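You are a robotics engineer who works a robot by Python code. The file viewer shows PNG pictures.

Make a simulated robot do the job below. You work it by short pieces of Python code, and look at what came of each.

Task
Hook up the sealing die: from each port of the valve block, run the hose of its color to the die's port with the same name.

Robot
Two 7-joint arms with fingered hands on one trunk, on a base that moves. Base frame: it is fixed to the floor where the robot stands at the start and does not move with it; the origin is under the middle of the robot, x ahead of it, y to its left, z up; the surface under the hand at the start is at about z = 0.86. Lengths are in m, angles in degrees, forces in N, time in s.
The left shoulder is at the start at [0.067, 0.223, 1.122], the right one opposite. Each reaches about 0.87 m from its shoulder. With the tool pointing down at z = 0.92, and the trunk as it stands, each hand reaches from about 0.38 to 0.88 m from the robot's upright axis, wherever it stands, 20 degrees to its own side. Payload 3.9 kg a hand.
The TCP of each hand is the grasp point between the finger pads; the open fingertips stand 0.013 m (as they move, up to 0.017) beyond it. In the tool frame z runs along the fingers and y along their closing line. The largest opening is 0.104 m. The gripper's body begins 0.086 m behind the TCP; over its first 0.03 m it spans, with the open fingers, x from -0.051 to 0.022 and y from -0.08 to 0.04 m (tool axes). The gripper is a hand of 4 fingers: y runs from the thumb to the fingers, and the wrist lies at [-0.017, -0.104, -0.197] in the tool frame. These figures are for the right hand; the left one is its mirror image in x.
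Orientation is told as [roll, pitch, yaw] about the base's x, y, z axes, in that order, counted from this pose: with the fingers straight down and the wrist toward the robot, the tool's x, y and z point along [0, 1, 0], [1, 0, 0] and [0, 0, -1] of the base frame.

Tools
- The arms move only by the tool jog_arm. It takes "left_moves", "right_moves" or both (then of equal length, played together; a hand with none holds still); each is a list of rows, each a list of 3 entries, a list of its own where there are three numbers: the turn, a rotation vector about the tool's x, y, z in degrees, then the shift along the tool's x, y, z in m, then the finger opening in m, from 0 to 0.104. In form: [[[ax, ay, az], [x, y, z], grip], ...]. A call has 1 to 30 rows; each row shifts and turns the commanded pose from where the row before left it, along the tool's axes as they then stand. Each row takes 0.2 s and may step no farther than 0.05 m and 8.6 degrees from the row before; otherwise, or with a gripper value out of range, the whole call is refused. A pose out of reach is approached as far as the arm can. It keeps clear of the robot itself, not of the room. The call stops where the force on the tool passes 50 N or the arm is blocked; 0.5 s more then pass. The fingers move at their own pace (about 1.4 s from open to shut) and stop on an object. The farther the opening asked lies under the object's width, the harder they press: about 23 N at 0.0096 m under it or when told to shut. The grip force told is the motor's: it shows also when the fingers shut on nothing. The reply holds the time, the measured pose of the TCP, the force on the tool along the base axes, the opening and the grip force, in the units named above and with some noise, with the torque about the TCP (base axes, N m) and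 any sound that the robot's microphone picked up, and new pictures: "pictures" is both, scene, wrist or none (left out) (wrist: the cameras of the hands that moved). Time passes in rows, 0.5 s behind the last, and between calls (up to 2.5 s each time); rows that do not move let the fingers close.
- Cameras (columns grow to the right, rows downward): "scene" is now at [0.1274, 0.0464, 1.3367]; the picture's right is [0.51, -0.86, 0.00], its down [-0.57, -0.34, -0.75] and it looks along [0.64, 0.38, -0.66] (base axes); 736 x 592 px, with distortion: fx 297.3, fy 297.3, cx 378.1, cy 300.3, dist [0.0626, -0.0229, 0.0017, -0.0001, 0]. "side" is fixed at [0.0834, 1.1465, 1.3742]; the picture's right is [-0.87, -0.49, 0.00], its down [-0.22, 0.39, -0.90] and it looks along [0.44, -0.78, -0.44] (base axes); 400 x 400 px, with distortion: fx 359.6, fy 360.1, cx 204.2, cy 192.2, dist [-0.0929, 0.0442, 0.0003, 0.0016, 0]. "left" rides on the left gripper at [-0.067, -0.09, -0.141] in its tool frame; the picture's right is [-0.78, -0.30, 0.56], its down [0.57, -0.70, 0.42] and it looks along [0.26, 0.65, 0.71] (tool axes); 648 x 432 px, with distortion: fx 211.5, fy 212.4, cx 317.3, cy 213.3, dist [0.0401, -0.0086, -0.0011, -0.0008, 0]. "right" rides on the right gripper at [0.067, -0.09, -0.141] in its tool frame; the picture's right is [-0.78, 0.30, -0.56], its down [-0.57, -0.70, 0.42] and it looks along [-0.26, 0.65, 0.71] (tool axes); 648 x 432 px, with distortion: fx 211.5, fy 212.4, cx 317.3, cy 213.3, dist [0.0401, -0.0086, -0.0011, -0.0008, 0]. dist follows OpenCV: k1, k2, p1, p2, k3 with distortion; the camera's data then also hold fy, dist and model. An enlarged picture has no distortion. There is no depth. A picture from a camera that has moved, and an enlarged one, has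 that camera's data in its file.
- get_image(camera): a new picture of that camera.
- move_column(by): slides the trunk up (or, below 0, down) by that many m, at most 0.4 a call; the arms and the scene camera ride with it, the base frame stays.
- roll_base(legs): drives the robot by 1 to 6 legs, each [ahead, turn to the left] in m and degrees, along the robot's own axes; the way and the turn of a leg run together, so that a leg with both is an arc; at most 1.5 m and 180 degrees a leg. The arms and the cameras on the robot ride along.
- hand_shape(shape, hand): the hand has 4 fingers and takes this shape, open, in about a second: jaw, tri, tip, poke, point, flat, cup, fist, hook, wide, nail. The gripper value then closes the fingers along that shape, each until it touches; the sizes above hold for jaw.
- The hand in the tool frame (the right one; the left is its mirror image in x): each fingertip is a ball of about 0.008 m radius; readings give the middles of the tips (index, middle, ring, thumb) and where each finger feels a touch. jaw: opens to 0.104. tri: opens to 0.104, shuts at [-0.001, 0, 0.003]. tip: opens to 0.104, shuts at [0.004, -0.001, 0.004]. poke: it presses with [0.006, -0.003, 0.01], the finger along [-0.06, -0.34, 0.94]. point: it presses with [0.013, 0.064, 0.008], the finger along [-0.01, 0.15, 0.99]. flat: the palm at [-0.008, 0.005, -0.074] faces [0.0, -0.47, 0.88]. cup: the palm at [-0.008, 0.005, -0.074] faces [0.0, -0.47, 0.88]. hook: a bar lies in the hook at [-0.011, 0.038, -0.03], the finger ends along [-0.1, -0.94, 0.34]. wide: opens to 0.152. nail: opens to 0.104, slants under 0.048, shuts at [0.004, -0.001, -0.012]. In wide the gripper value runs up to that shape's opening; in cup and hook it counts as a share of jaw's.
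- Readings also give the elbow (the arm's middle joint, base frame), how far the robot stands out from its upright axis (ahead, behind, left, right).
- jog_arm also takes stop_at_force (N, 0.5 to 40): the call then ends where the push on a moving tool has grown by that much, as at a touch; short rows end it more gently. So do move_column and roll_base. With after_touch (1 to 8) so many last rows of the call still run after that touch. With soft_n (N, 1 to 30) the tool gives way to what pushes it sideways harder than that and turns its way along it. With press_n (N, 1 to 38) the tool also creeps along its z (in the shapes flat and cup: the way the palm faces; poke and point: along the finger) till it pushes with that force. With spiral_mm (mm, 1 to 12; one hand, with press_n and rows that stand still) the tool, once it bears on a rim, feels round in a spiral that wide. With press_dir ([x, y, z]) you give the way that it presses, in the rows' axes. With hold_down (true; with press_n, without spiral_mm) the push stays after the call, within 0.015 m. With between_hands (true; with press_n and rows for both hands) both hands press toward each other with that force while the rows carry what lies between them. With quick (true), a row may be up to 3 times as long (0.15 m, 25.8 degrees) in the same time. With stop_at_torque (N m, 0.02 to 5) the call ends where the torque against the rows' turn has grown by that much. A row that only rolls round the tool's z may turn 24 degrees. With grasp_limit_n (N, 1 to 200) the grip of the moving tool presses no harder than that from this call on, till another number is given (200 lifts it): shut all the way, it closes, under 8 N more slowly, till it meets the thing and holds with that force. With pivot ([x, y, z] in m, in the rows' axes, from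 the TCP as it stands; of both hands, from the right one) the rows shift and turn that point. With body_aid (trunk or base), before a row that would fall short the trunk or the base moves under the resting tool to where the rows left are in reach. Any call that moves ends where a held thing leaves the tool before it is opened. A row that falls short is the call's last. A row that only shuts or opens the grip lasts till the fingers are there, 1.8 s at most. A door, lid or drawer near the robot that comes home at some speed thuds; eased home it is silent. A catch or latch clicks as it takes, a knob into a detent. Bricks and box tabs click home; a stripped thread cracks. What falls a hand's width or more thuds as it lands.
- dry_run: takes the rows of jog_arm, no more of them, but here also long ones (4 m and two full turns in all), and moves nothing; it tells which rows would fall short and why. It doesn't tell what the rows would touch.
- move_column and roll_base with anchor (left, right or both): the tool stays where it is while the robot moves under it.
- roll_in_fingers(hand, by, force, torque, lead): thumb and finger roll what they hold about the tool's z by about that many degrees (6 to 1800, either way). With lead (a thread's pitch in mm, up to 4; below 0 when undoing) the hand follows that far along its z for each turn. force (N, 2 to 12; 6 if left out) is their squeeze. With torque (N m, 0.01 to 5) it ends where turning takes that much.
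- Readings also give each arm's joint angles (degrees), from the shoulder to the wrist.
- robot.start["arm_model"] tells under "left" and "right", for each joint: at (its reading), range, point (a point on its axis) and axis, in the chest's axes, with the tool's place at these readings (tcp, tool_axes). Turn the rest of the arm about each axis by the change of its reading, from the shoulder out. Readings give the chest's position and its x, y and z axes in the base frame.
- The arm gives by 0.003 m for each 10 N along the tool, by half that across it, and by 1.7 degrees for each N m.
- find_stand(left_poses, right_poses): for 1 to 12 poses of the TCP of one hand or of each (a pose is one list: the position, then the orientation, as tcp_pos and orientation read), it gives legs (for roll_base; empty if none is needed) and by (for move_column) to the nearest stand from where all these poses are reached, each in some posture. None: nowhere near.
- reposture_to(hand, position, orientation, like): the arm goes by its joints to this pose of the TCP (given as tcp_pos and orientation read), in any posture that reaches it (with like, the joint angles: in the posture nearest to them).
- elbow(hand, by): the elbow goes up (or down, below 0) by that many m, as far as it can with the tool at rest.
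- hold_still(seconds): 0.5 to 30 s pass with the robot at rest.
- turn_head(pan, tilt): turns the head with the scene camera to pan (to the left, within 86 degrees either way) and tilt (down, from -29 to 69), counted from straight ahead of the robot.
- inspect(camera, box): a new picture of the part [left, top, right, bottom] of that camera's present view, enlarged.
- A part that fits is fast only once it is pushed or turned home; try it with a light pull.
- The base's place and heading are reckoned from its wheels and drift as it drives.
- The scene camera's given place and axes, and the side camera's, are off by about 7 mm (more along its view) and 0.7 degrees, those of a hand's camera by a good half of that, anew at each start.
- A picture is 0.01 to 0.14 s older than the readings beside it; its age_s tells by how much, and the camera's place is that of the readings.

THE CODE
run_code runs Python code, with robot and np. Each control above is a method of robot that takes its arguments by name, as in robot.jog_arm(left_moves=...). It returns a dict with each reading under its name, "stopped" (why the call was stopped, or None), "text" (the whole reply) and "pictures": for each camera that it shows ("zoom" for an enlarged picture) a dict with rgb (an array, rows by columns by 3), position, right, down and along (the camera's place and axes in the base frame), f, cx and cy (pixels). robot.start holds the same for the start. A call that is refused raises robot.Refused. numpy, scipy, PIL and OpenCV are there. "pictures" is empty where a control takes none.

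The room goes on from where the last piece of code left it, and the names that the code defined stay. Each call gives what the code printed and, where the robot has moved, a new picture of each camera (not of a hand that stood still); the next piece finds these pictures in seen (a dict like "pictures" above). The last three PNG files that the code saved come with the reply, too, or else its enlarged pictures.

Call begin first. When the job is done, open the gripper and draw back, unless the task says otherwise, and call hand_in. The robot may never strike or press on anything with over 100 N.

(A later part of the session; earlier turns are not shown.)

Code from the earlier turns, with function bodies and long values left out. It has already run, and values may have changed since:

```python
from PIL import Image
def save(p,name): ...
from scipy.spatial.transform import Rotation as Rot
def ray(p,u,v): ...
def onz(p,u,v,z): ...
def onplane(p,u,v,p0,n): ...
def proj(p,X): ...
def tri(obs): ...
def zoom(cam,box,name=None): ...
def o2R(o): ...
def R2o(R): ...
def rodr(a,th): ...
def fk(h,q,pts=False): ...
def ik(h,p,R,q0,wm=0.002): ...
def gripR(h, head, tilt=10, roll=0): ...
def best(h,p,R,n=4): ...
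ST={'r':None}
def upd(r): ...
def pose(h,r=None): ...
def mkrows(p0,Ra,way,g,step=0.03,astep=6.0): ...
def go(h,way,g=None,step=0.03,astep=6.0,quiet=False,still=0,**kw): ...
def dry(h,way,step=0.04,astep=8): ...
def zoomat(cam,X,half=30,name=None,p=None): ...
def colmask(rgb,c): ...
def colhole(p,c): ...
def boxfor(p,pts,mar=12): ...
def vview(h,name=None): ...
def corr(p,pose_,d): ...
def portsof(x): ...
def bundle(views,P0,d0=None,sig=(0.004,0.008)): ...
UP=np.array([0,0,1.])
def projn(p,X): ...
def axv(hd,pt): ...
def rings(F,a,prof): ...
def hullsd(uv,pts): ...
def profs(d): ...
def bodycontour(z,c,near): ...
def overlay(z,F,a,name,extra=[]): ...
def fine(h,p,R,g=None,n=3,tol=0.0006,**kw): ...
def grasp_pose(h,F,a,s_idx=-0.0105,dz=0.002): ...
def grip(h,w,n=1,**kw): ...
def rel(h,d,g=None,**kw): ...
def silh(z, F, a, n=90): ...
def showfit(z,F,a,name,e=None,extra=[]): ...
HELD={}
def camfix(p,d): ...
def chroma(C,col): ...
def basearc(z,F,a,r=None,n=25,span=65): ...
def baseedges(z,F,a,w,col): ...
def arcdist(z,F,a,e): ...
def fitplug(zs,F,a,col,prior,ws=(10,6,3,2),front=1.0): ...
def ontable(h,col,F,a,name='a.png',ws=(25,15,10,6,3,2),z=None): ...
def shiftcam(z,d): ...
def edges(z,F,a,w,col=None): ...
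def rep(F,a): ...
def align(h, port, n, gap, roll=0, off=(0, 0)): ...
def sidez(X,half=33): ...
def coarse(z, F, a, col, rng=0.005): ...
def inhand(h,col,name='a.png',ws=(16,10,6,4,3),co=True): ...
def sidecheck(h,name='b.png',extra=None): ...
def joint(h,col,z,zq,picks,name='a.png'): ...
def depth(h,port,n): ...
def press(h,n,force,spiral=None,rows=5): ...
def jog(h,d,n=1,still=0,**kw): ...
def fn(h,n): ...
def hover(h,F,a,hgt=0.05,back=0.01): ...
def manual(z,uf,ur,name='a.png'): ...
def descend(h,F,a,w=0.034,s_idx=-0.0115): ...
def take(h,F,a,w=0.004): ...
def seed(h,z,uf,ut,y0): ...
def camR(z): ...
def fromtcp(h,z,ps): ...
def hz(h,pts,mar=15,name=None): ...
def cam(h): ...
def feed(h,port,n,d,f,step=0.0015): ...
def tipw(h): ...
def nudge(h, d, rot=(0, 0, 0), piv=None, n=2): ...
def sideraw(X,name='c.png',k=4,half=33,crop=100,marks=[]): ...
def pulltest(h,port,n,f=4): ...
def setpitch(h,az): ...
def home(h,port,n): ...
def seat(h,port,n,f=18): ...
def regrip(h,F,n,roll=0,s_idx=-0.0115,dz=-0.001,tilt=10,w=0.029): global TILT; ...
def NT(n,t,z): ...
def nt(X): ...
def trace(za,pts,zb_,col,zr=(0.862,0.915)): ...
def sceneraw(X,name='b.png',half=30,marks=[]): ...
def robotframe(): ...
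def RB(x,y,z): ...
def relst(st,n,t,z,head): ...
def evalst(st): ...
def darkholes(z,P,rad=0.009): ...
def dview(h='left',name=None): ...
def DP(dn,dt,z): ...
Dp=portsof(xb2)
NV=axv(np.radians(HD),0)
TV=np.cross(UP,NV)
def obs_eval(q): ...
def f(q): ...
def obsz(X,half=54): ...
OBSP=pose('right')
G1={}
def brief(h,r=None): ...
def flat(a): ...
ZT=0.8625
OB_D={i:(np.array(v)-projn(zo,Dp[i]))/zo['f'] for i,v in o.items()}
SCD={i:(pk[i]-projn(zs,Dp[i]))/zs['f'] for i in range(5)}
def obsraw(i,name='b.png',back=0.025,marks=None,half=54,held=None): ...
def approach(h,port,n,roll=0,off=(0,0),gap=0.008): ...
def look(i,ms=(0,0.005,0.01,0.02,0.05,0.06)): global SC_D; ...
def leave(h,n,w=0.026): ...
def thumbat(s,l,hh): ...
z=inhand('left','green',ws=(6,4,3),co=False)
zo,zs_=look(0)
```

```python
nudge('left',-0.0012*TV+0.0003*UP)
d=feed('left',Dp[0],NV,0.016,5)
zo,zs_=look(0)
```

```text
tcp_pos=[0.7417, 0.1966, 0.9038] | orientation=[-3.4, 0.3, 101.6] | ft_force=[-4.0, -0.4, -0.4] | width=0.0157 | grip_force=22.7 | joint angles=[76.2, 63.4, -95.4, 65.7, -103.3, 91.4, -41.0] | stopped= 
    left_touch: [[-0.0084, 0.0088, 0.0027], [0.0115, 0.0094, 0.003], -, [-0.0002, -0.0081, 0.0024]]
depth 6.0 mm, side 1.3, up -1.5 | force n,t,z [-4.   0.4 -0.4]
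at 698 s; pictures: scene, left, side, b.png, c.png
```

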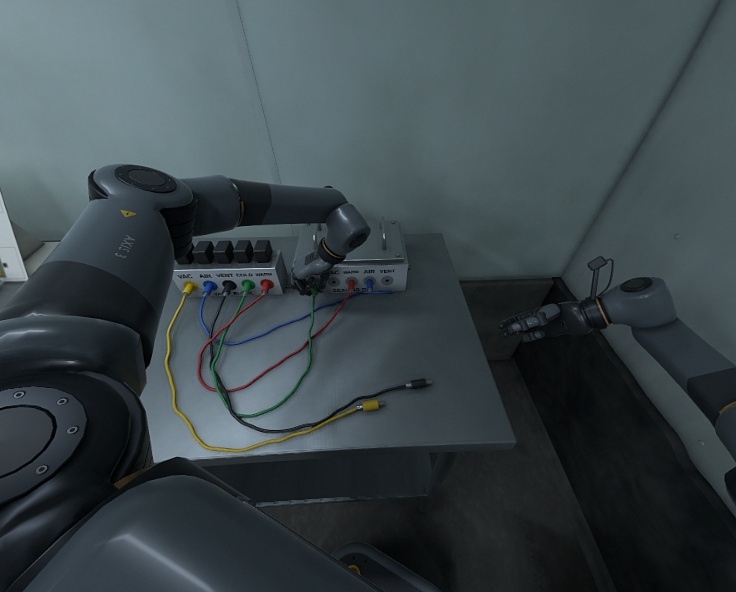

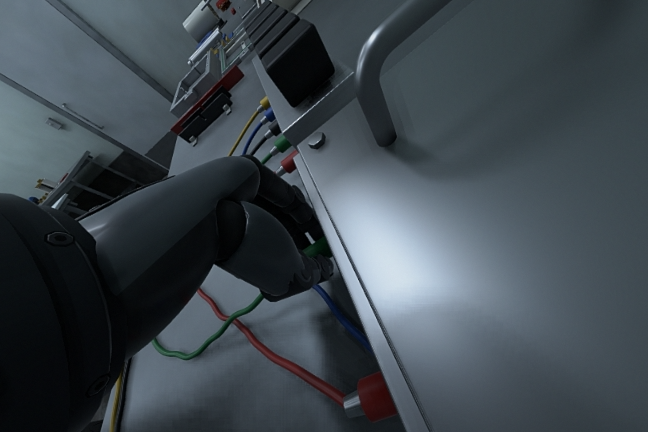

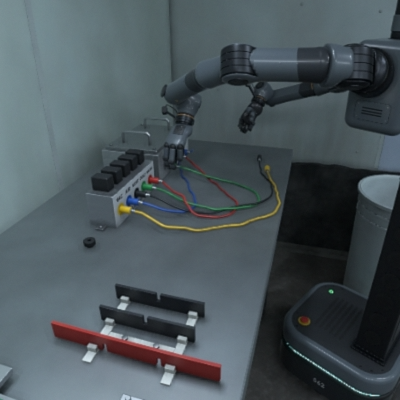

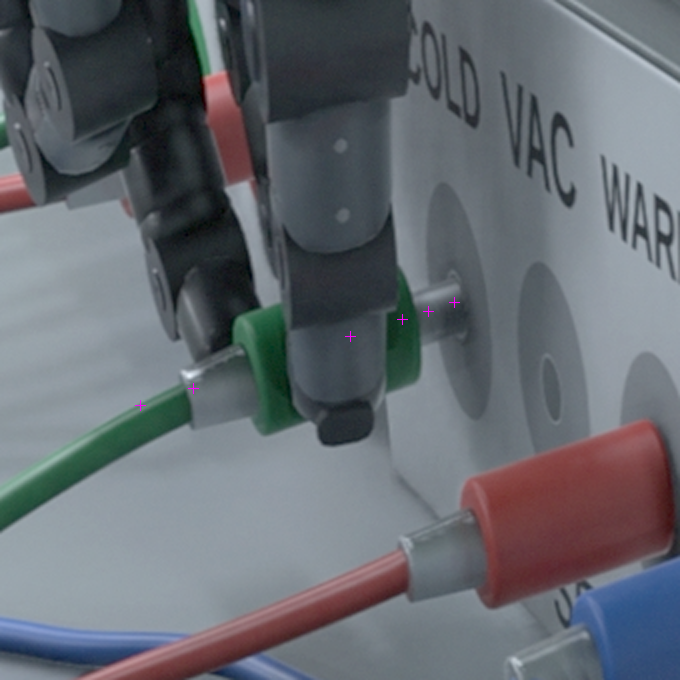

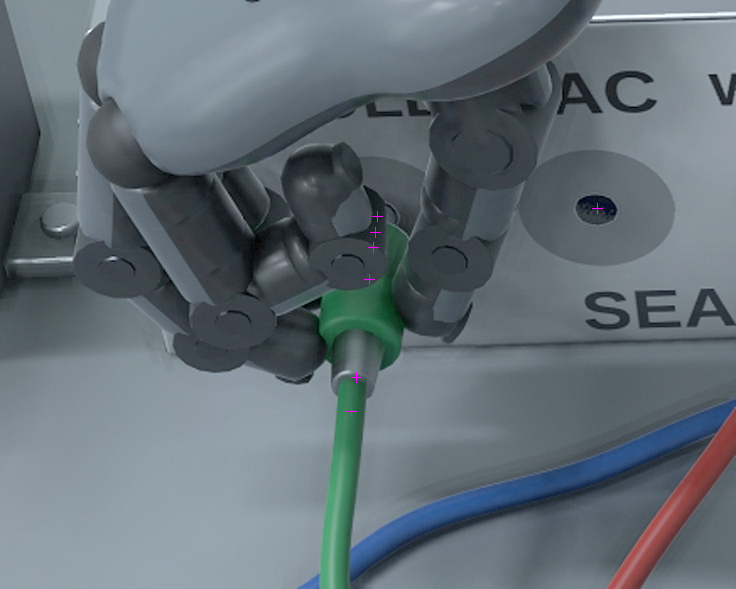

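```python
nudge('left',0.0008*UP)
s=home('left',Dp[0],NV);print('snap',s)
seat('left',Dp[0],NV,17)
zo,zs_=look(0)
```

```text
depth 5.6 mm, side 0.7, up 0.7 | force n,t,z [-5.7 -0.  -2. ]
tcp_pos=[0.7512, 0.1991, 0.9053] | orientation=[-3.1, 0.1, 101.8] | ft_force=[-11.7, -2.7, 0.9] | width=0.0156 | grip_force=22.8 | joint angles=[76.0, 61.7, -95.2, 61.7, -103.2, 91.2, -43.4] | stopped= 
    left_touch: [[-0.0087, 0.0087, 0.0039], [0.011, 0.0092, 0.0037], -, [0.0002, -0.0087, 0.0021]]
    heard: snap
depth 15.8 mm, side 1.9, up -0.2 | force n,t,z [-12.   -0.3   0.9]
snap True
depth 16.2 mm, side 1.6, up 0.4 | force n,t,z [-13.3   0.1   0.2]
depth 18.0 mm, side 2.4, up 0.9 | force n,t,z [-17.4  -0.9   0.6]
at 703 s; pictures: scene, left, side, b.png, c.png
```

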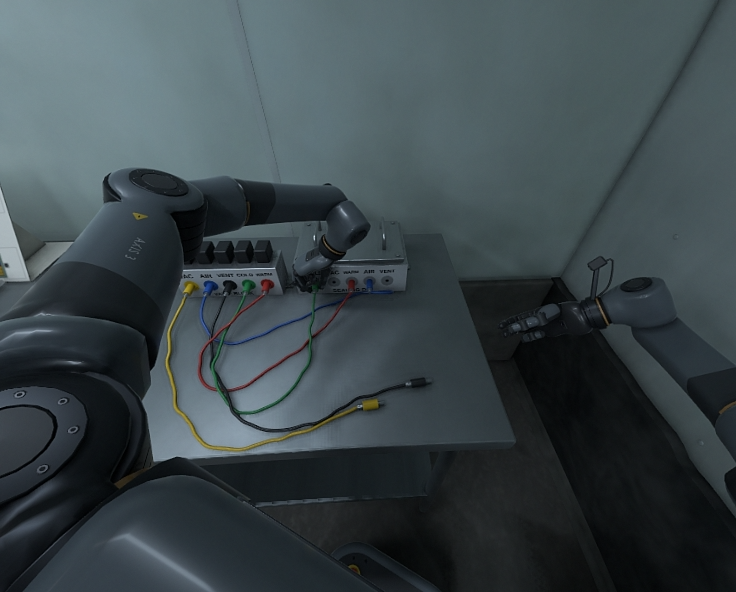

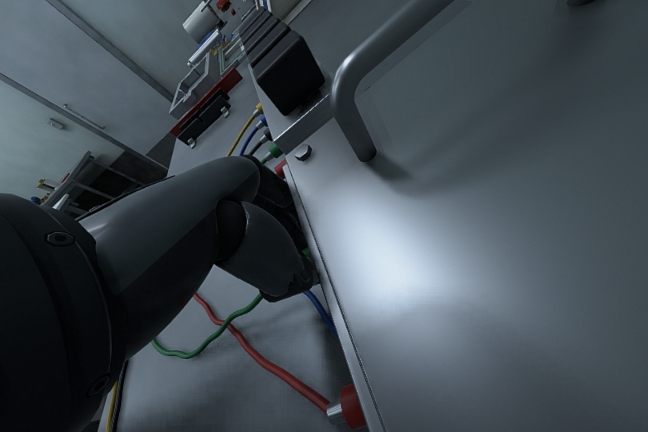

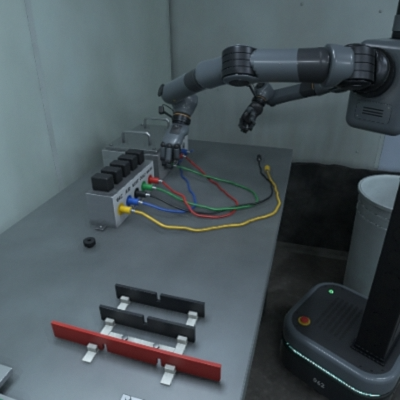

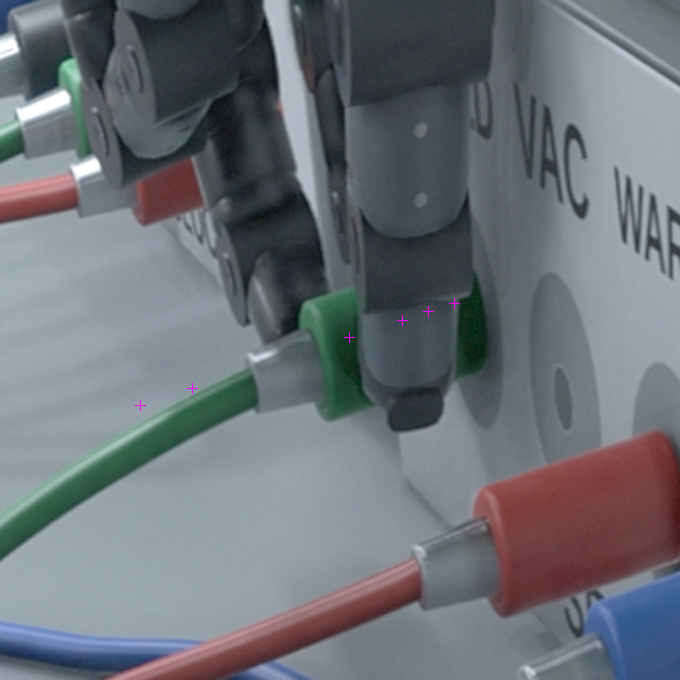

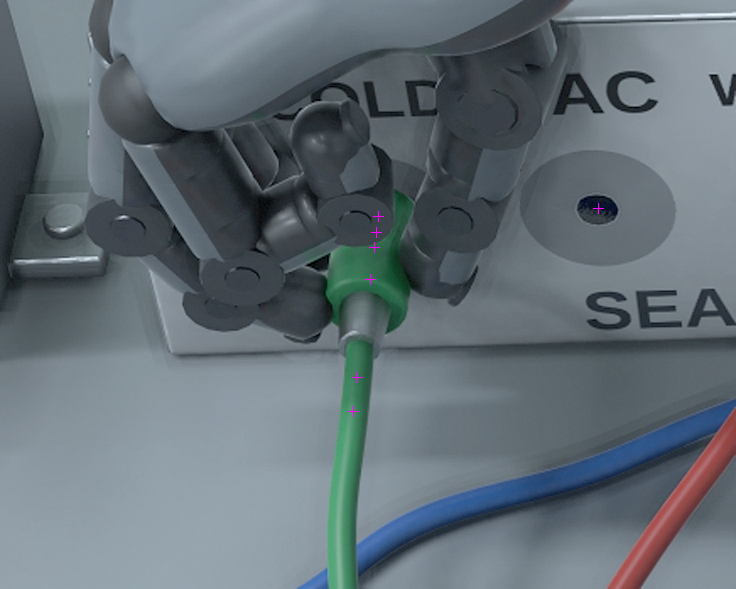

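```python
ok=pulltest('left',Dp[0],NV)
if ok:
    leave('left',NV,0.025)
    zo,zs_=look(0)
    print(nt(pose('left')[0]))
    print(G1)
```

```text
depth 14.5 mm, side 0.8, up -0.2 | force n,t,z [ 4.3 -1.2  0.7]
holds
[0.7083 0.0418 0.9696]
{'red': (array([0.7224, 0.0628, 0.8715]), array([ 0.3302, -0.9439,  0.    ])), 'blue': (array([ 0.6676, -0.0727,  0.8736]), array([ 0.1683, -0.9857,  0.    ])), 'green': (array([ 0.5623, -0.0945,  0.8715]), array([ 0.4997, -0.8662,  0.    ])), 'black': (array([ 0.5374, -0.101 ,  0.8736]), array([ 0.286 , -0.9582, -0.    ])), 'yellow': (array([ 0.4876, -0.0049,  0.8736]), array([ 0.3165, -0.9486,  0.    ]))}
at 715 s; pictures: scene, left, side, b.png, c.png
```

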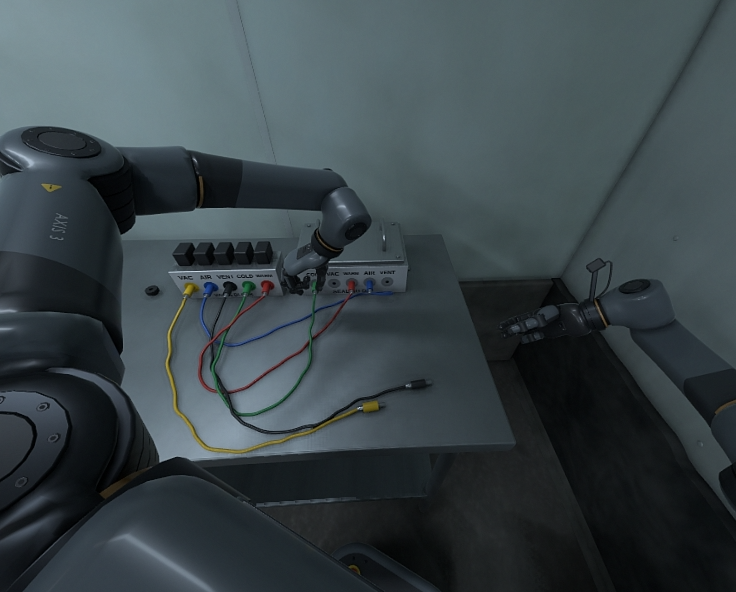

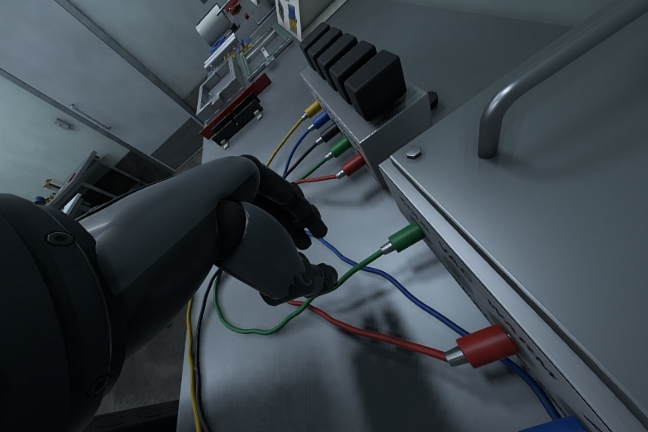

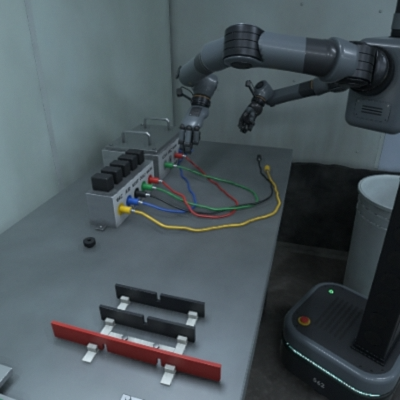

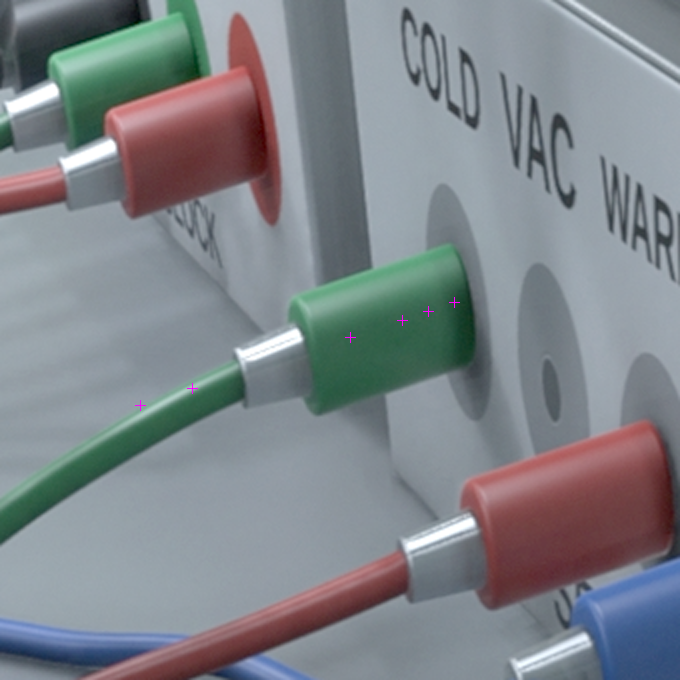

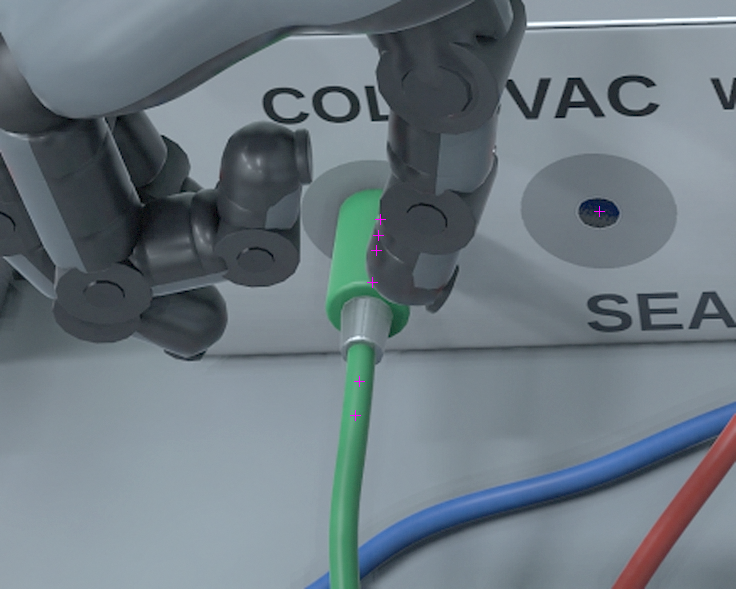

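```python
zz=zoom('scene',[340,350,450,438],'a.png')
print(zz['rgb'].shape)
print(SCD,OB_D)
```

```text
(589, 736, 3)
{0: array([-0.0069, -0.0168]), 1: array([-0.0074, -0.0168]), 2: array([-0.0075, -0.0162]), 3: array([-0.008 , -0.0157]), 4: array([-0.0081, -0.0152])} {1: array([ 0.0025, -0.0023]), 2: array([ 0.0018, -0.0013]), 3: array([ 0.0015, -0.0007]), 4: array([ 0.001 , -0.0002]), 0: array([ 0.0032, -0.0032])}
at 715 s; pictures: a.png
```

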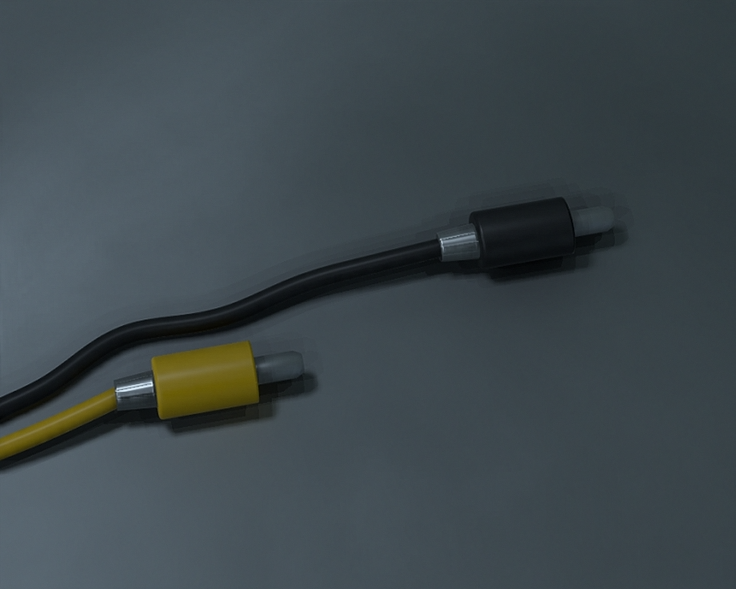

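```python
zs2=shiftcam(zz,SCD[3]*zz['f'])
Fk,ak=manual(zs2,(569,224),(475,239),'a.png')
Fy,ay=manual(zs2,(254,372),(157,388),'b.png')
print(nt(Fk),nt(Fy))
p,R=pose('left')
ph,Rh=hover('left',Fk,ak)
pg,Rg=grasp_pose('left',Fk,ak)
dry('left',[(ph+0.03*UP,Rh),(pg,Rg)],step=0.06,astep=12)
for roll in (0,8):
    p1,R1=align('left',Dp[4],NV,-0.02,roll)
    dry('left',[(p1-0.06*NV+0.03*UP,R1),(p1-0.03*NV,R1),(p1,R1)],step=0.02)
print(ST['r'].keys())
```

```text
[ 0.5376 -0.1012  0.8715] 0.03062935806002921 -71.75993547042127
[ 0.4748 -0.0095  0.8715] 0.02932196607419279 -71.79117795462594
[ 0.5061 -0.2076  0.8715] [ 0.4631 -0.1052  0.8715]
9 every row is in reach
left fingertips at the last pose, as now bent (base frame): [[0.554, -0.086, 0.875], [0.549, -0.067, 0.874], [0.517, -0.054, 0.931], [0.512, -0.09, 0.875]]
15 every row is in reach
left fingertips at the last pose, as now bent (base frame): [[0.801, 0.031, 0.902], [0.782, 0.028, 0.901], [0.766, -0.003, 0.957], [0.801, -0.011, 0.902]]
15 left hand would fall short: row 14, 15 (row 14: joint 4 at its end (1 is at the shoulder); short by 0.008 m and 0.0 degrees; the last pose is in reach with the trunk moved by -0.05 m; with body_aid the robot looks for a place from which the rows are in reach)
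left fingertips at the last pose, as now bent (base frame): [[0.801, 0.031, 0.904], [0.781, 0.028, 0.903], [0.767, -0.011, 0.956], [0.8, -0.011, 0.899]]
dict_keys(['stopped', 'text', 'time_s', 'left_tcp_pos', 'left_orientation', 'left_ft_force', 'left_moment', 'left_width', 'left_grip_force', 'left_shape', 'left_fingertips', 'left_joint angles', 'left_elbow', 'right_tcp_pos', 'right_orientation', 'right_ft_force', 'right_moment', 'right_width', 'right_grip_force', 'right_shape', 'right_fingertips', 'right_joint angles', 'right_elbow', "left joints allow a turn about the tool's z of", 'trunk travel left (down, up)', 'robot x, y, heading', 'stands out', 'chest position', 'chest axes', 'head pan, tilt', 'stops so far', 'pictures'])
at 715 s; pictures: scene, side, a.png, b.png
```

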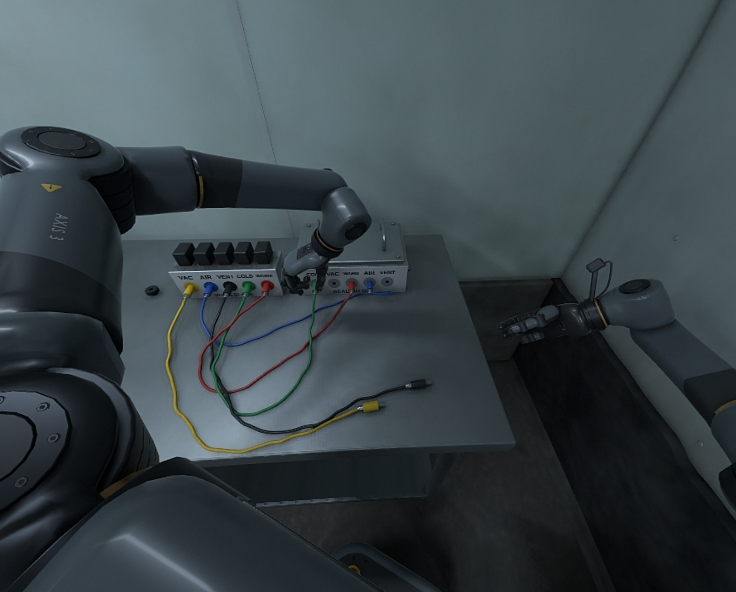

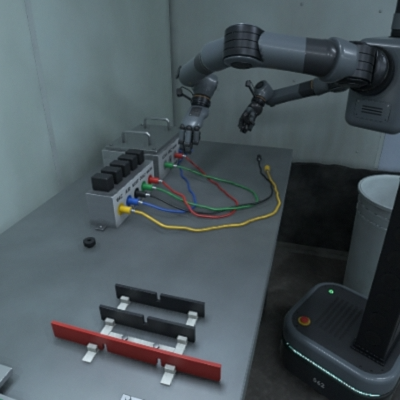

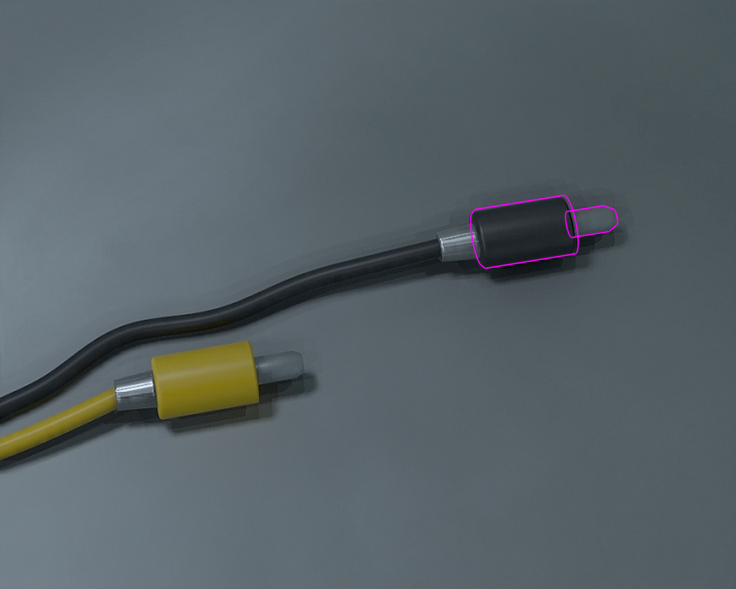

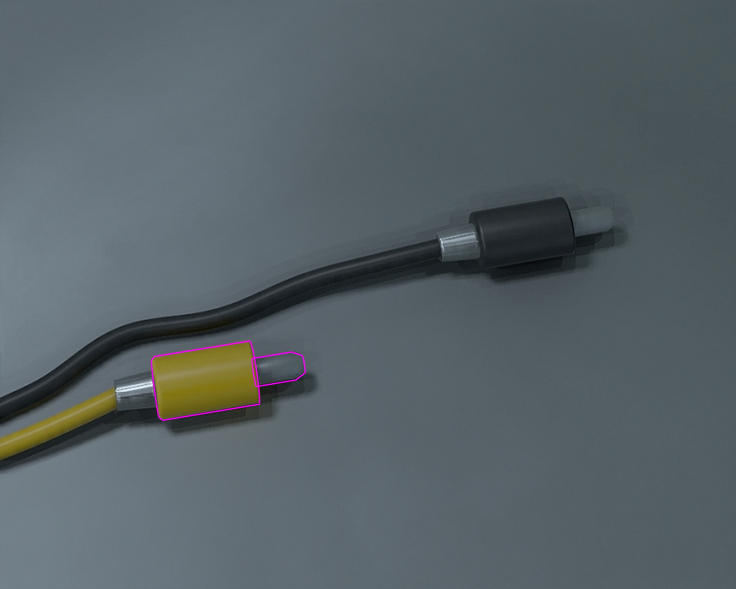

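```python
print(ST['r']['stands out'],ST['r']['trunk travel left (down, up)'],ST['r']['chest position'])
go('left',[(ph+0.04*UP,Rh)],0.034,step=0.03,astep=6,quiet=True)
fine('left',ph,Rh,0.034,n=2);brief('left')
z=hz('left',[Fk+0.015*ak,Fk-0.035*ak],22,'b.png')
overlay(z,Fk,ak,'a.png')
```

```text
[0.721, 0.244, 0.517, 0.357] [-0.693, 0.247] [0.0736, -0.0433, 1.2412]
tcp_pos=[0.528, -0.0726, 0.9269] | orientation=[-3.1, 0.2, 18.2] | ft_force=[-0.4, -0.5, 0.2] | width=0.0315 | grip_force=0.0 | joint angles=[88.2, 54.2, -97.6, 122.3, -127.3, 85.3, -50.5] | stopped=
at 720 s; pictures: scene, left, side, b.png, a.png
```

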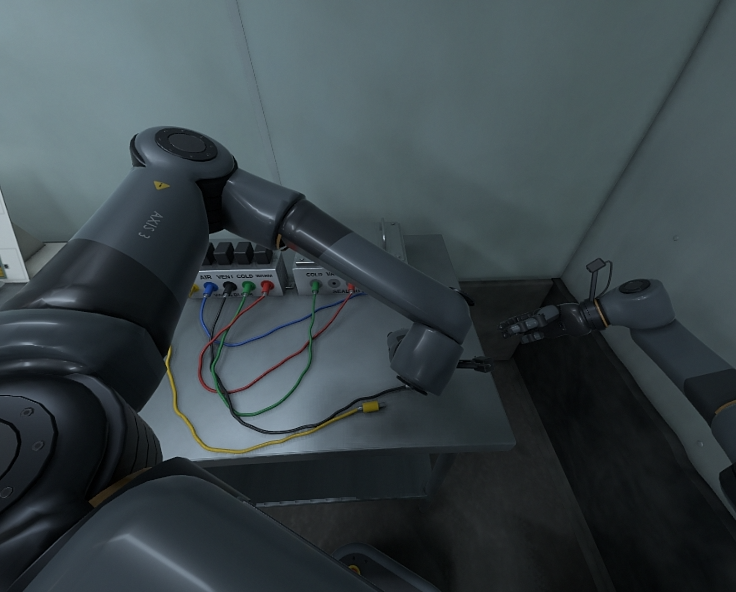

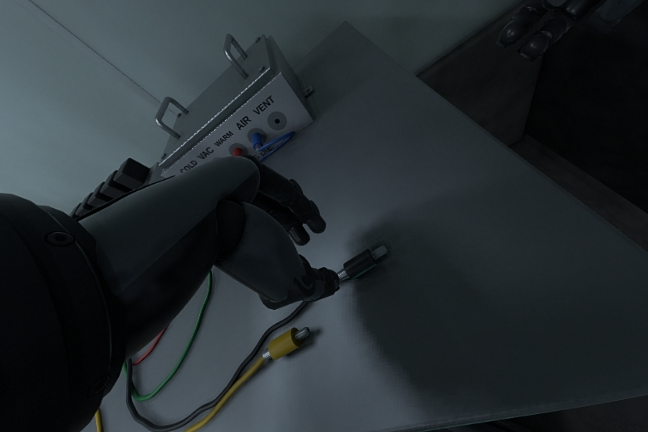

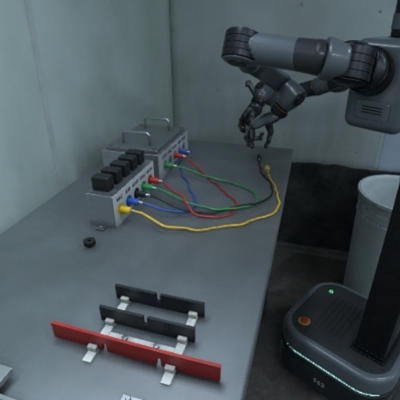

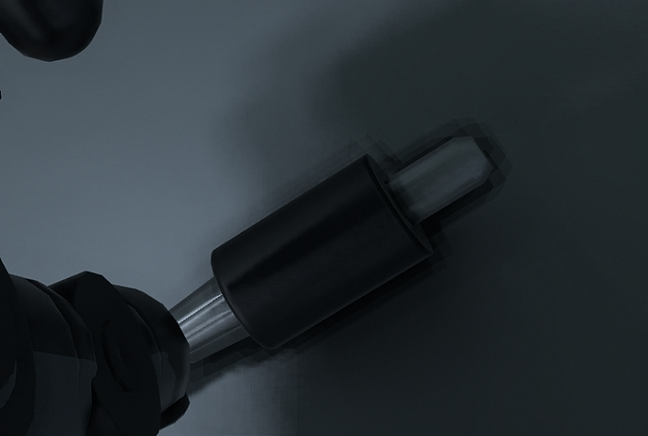

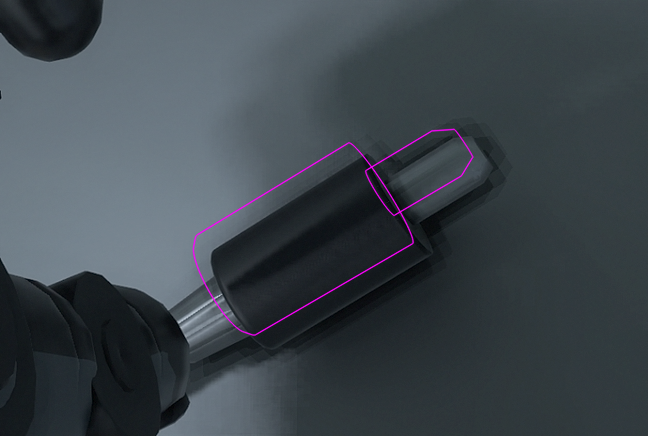

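```python
Fk,ak=manual(z,(399,205),(243,299),'a.png')
```

```text
[ 0.5349 -0.1038  0.8715] 0.029183236428906172 -71.16052939269295
at 720 s; pictures: a.png
```

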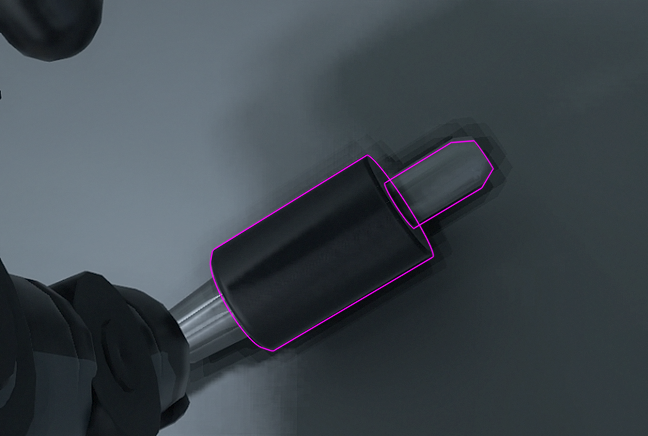

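```python
pg,Rg=descend('left',Fk,ak,0.034,s_idx=-0.0102)
jog('left',-0.0008*UP,still=2);brief('left')
take('left',Fk,ak)
z=hz('left',[Fk+0.015*ak,Fk-0.035*ak],22,'b.png')
```

```text
tcp_pos=[0.5282, -0.0873, 0.8743] | orientation=[-2.7, -0.2, 18.8] | ft_force=[0.8, -0.1, 0.8] | width=0.0322 | grip_force=0.1 | joint angles=[84.0, 45.3, -101.0, 114.6, -132.0, 84.3, -46.4] | stopped= stopped in row 10 (left hand): the force on the tool changed by as much as was asked; the 
    left_touch: [-, [0.0164, 0.0225, 0.0127], -, -]
expected z 0.8750737073060054
tcp_pos=[0.5285, -0.0873, 0.874] | orientation=[-2.7, -0.3, 18.8] | ft_force=[0.9, 0.1, 2.9] | mean force=[-0.1, 0.23, 2.7] | width=0.0354 | grip_force=0.1 | joint angles=[84.0, 45.2, -101.0, 114.5, -132.0, 84.3, -46.3] | stopped= 
    left_touch: [-, [0.0161, 0.022, 0.0118], -, -]
tcp_pos=[0.5289, -0.0878, 0.8727] | orientation=[-2.7, -0.2, 18.8] | ft_force=[0.3, 0.6, -0.4] | mean force=[0.27, 0.04, 0.67] | width=0.0147 | grip_force=23.2 | joint angles=[83.9, 45.2, -101.0, 114.5, -132.1, 84.2, -46.3] | stopped= 
    left_touch: [[-0.0074, 0.0088, 0.0037], [0.0115, 0.008, 0.0034], -, [-0.0004, -0.0092, 0.002]]
held (array([-0.017 ,  0.0005,  0.002 ]), array([-0.9989,  0.0007,  0.0471]))
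at 729 s; pictures: scene, left, side, b.png
```

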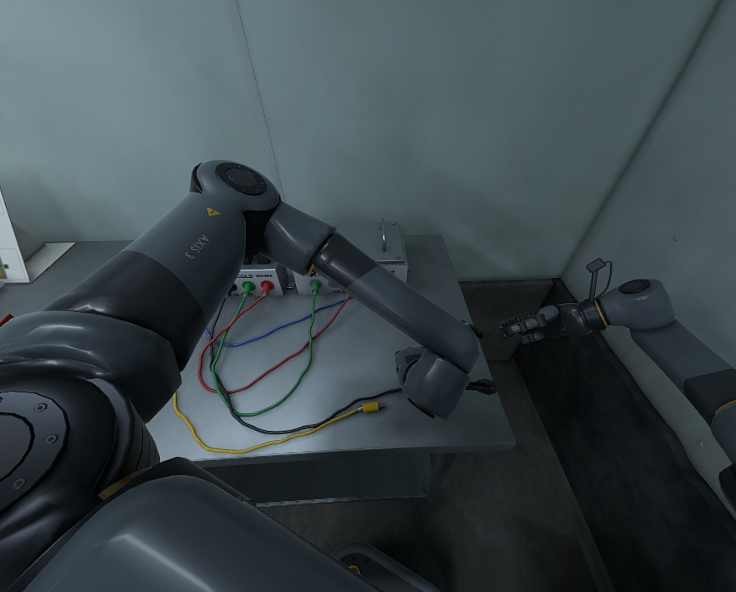

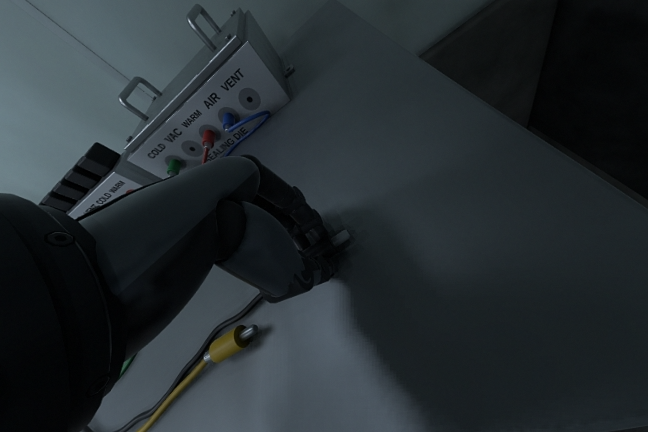

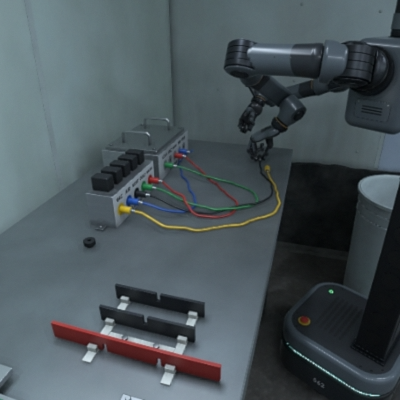

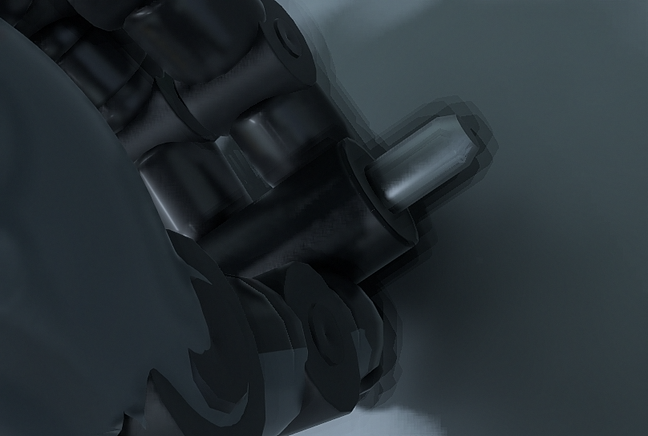

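```python
rel('left',0.04*UP,step=0.008,quiet=True)
p1,R1=align('left',Dp[4],NV,0.06)
p,R=pose('left')
go('left',[(p1+0.025*UP,R1)],step=0.015,astep=5,stop_at_force=6)
p,R=pose('left');F,a=p+R@HELD['left'][0],R@HELD['left'][1]
z=hz('left',[F+0.015*a,F-0.03*a],24);overlay(z,F,a,'a.png')
zo=obsraw(4,'b.png',back=0.05,held=True,half=70)
```

```text
tcp_pos=[0.7194, -0.0078, 0.9245] | orientation=[-2.7, 0.3, 101.8] | ft_force=[0.5, 0.1, 0.0] | width=0.0141 | grip_force=22.8 | joint angles=[80.1, 37.3, -88.3, 53.0, -102.3, 104.4, -30.5] | stopped= 
    left_touch: [[-0.0082, 0.0091, 0.004], [0.0113, 0.0087, 0.002], -, [0.0001, -0.0093, 0.0021]]
at 740 s; pictures: scene, left, side, a.png, b.png
```

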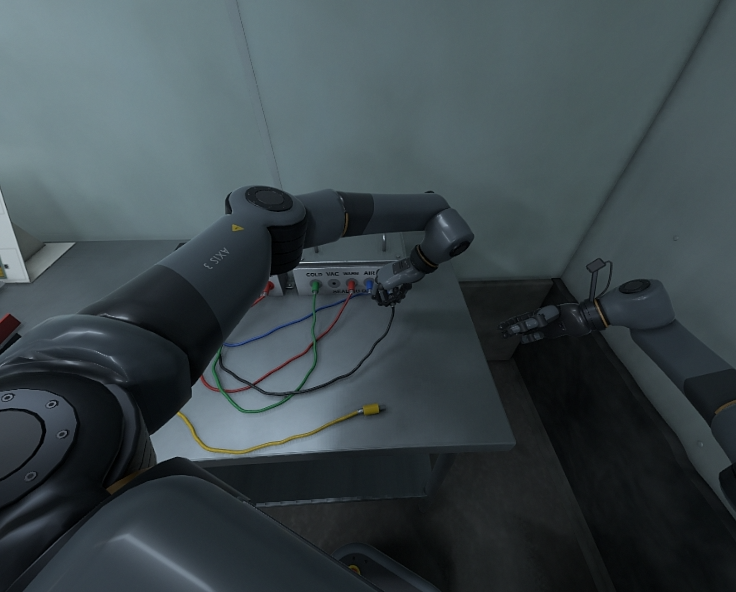

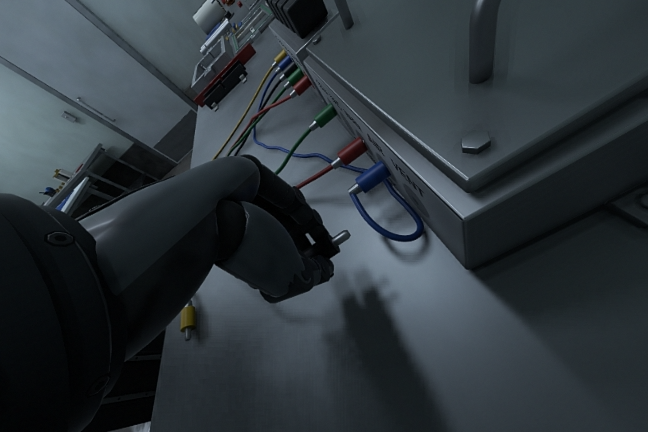

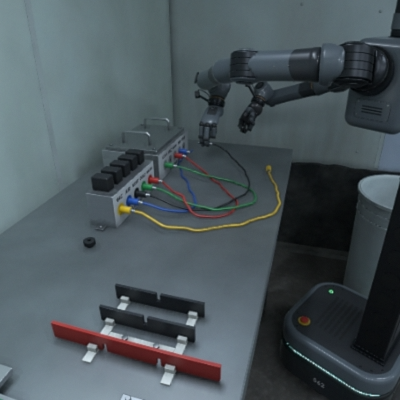

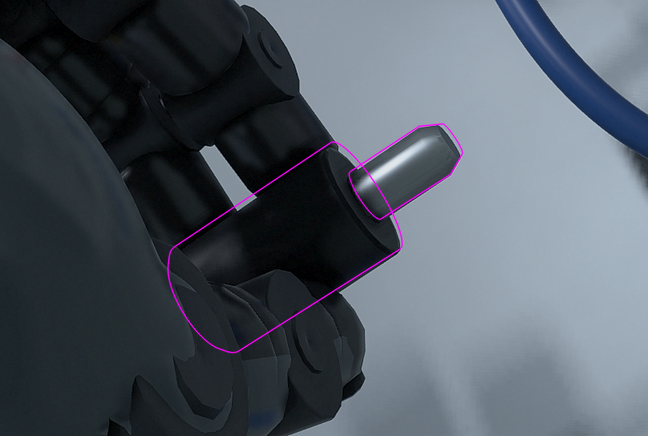

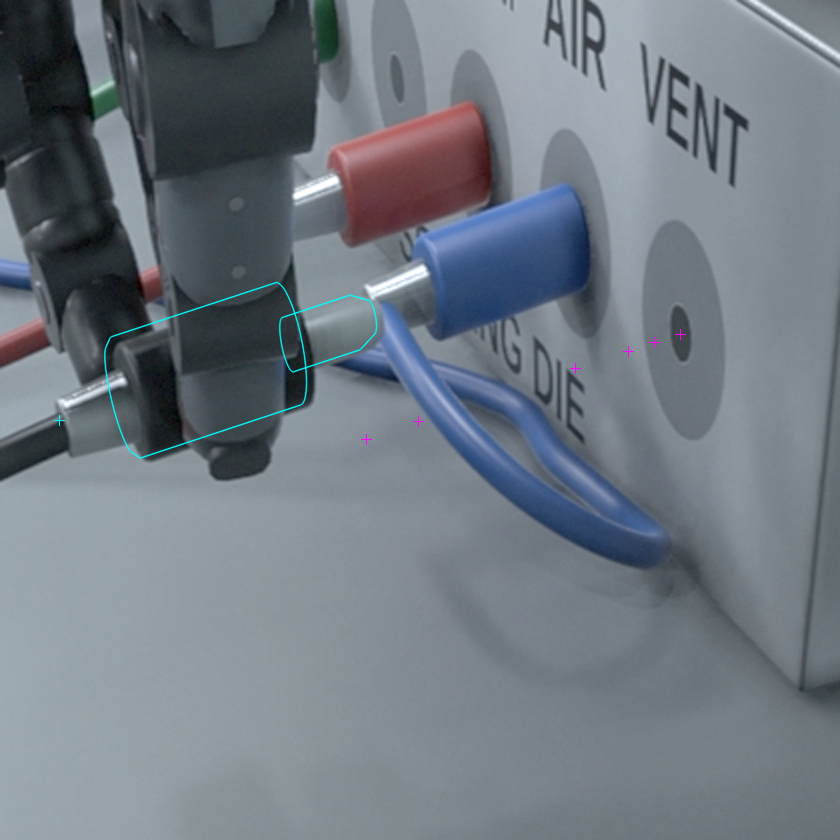

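```python
zl=hz('left',[Dp[4]-0.05*NV-0.02*UP,Dp[4]-0.04*UP-0.03*TV,Dp[3]-0.045*NV,Dp[3]],10,'a.png')
def bluepts(z):
    im=z['rgb'].astype(int);m=((im[...,2]-im[...,0])>35)&((im[...,2]-im[...,1])>18)
    return m
from scipy import ndimage as ndi
ml=bluepts(zl);dt=ndi.distance_transform_edt(ml)
cpos=zo['position']
for uv in [(385,315),(405,355),(430,395),(460,435),(500,475),(550,513),(600,540),(650,548)]:
    best=[]
    for t in np.arange(-0.10,-0.22,-0.0005):
        X=onplane(zo,*uv,NT(0.7,t,0.9),TV);u,v=projn(zl,X)
        if 0<=u<648 and 0<=v<ml.shape[0] and X[2]>ZT: best.append((dt[int(v),int(u)],nt(X)))
    b=[best[i] for i in range(1,len(best)-1) if best[i][0]>3 and best[i][0]>=best[i-1][0] and best[i][0]>best[i+1][0]]
    print(uv,[(round(x[0],1),x[1]) for x in b])
```

```text
(385, 315) [(np.float64(12.8), array([ 0.7517, -0.1105,  0.9038]))]
(405, 355) [(np.float64(13.0), array([ 0.751 , -0.1225,  0.9014]))]
(430, 395) [(np.float64(13.5), array([ 0.7513, -0.134 ,  0.8987]))]
(460, 435) [(np.float64(13.5), array([ 0.7532, -0.1435,  0.8949]))]
(500, 475) [(np.float64(13.4), array([ 0.7572, -0.1525,  0.8903]))]
(550, 513) [(np.float64(11.0), array([ 0.7641, -0.159 ,  0.8841]))]
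(600, 540) [(np.float64(8.1), array([ 0.7729, -0.1615,  0.8775]))]
(650, 548) [(np.float64(5.4), array([ 0.7894, -0.1485,  0.8649])), (np.float64(7.6), array([ 0.7877, -0.152 ,  0.867 ])), (np.float64(7.6), array([ 0.7872, -0.153 ,  0.8676])), (np.float64(7.8), array([ 0.7862, -0.155 ,  0.8688])), (np.float64(5.0), array([ 0.7853, -0.157 ,  0.8701]))]
at 740 s; pictures: scene, side, a.png
```

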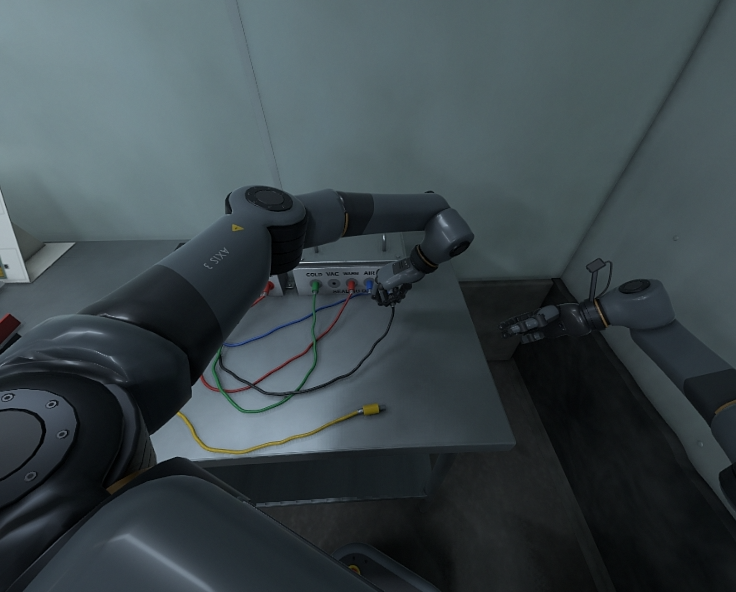

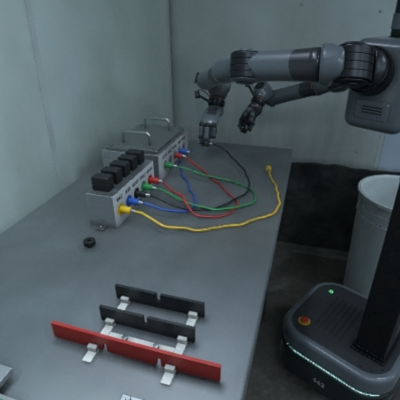

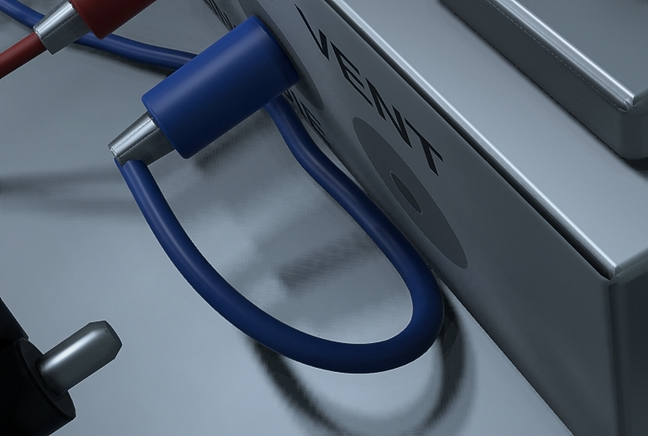

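```python
print(nt(np.array(ST['r']['left_elbow'])),nt(np.array(ST['r']['right_elbow'])))
r=upd(robot.move_column(by=-0.07,anchor='both'));print(r['stopped'],r['chest position'],nt(np.array(r['left_elbow'])),nt(np.array(r['right_elbow'])));brief('left');brief('right')
print(pose('right')[0]-OBSP[0],np.degrees(Rot.from_matrix(pose('right')[1]@OBSP[1].T).as_rotvec()))
p1,R1=align('left',Dp[4],NV,-0.03,0)
dry('left',[(p1-0.04*NV,R1),(p1,R1)],step=0.01)
p,R=pose('left');F,a=p+R@HELD['left'][0],R@HELD['left'][1]
z=inhand('left','black','a.png',ws=(5,4,3,2),co=False)
zo=obsraw(4,'b.png',back=0.05,held=True,half=70)
```

```text
[0.5333 0.0319 1.234 ] [ 0.2351 -0.4759  1.1327]
None [0.0759, -0.0444, 1.1704] [0.5356 0.0472 1.1955] [ 0.2151 -0.5022  1.0905]
tcp_pos=[0.7186, -0.009, 0.9266] | orientation=[-2.8, 0.3, 101.7] | ft_force=[0.1, 0.6, 0.7] | width=0.0141 | grip_force=22.8 | joint angles=[85.8, 42.0, -87.0, 58.1, -100.1, 110.3, -31.0] | stopped= 
    left_touch: [[-0.0082, 0.0084, 0.004], [0.011, 0.0084, 0.0035], -, [-0.0002, -0.0098, 0.0017]]
tcp_pos=[0.6549, -0.269, 0.9372] | orientation=[69.5, 53.9, 5.9] | ft_force=[-0.3, 0.2, -0.2] | width=0.0293 | grip_force=0.1 | joint angles=[62.2, 36.0, -59.9, 39.4, -54.9, 81.8, -146.2] | stopped= 
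[0.     0.0008 0.0013] [ 0.0104 -0.0995 -0.1   ]
10 every row is in reach
left fingertips at the last pose, as now bent (base frame): [[0.811, 0.029, 0.899], [0.792, 0.025, 0.899], [0.775, 0.003, 0.965], [0.809, -0.001, 0.901]]
tips [[-0.008, 0.0145, 0.0043], [0.0106, 0.013, 0.0032], [0.0007, -0.0144, 0.0018]] y0 -0.0003
in hand F [-0.0163  0.0012  0.0038] axis [-0.9948  0.0562  0.0855] tip [-0.0312  0.002   0.005 ] pitch in base -2.3
at 743 s; pictures: scene, side, a.png, b.png
```

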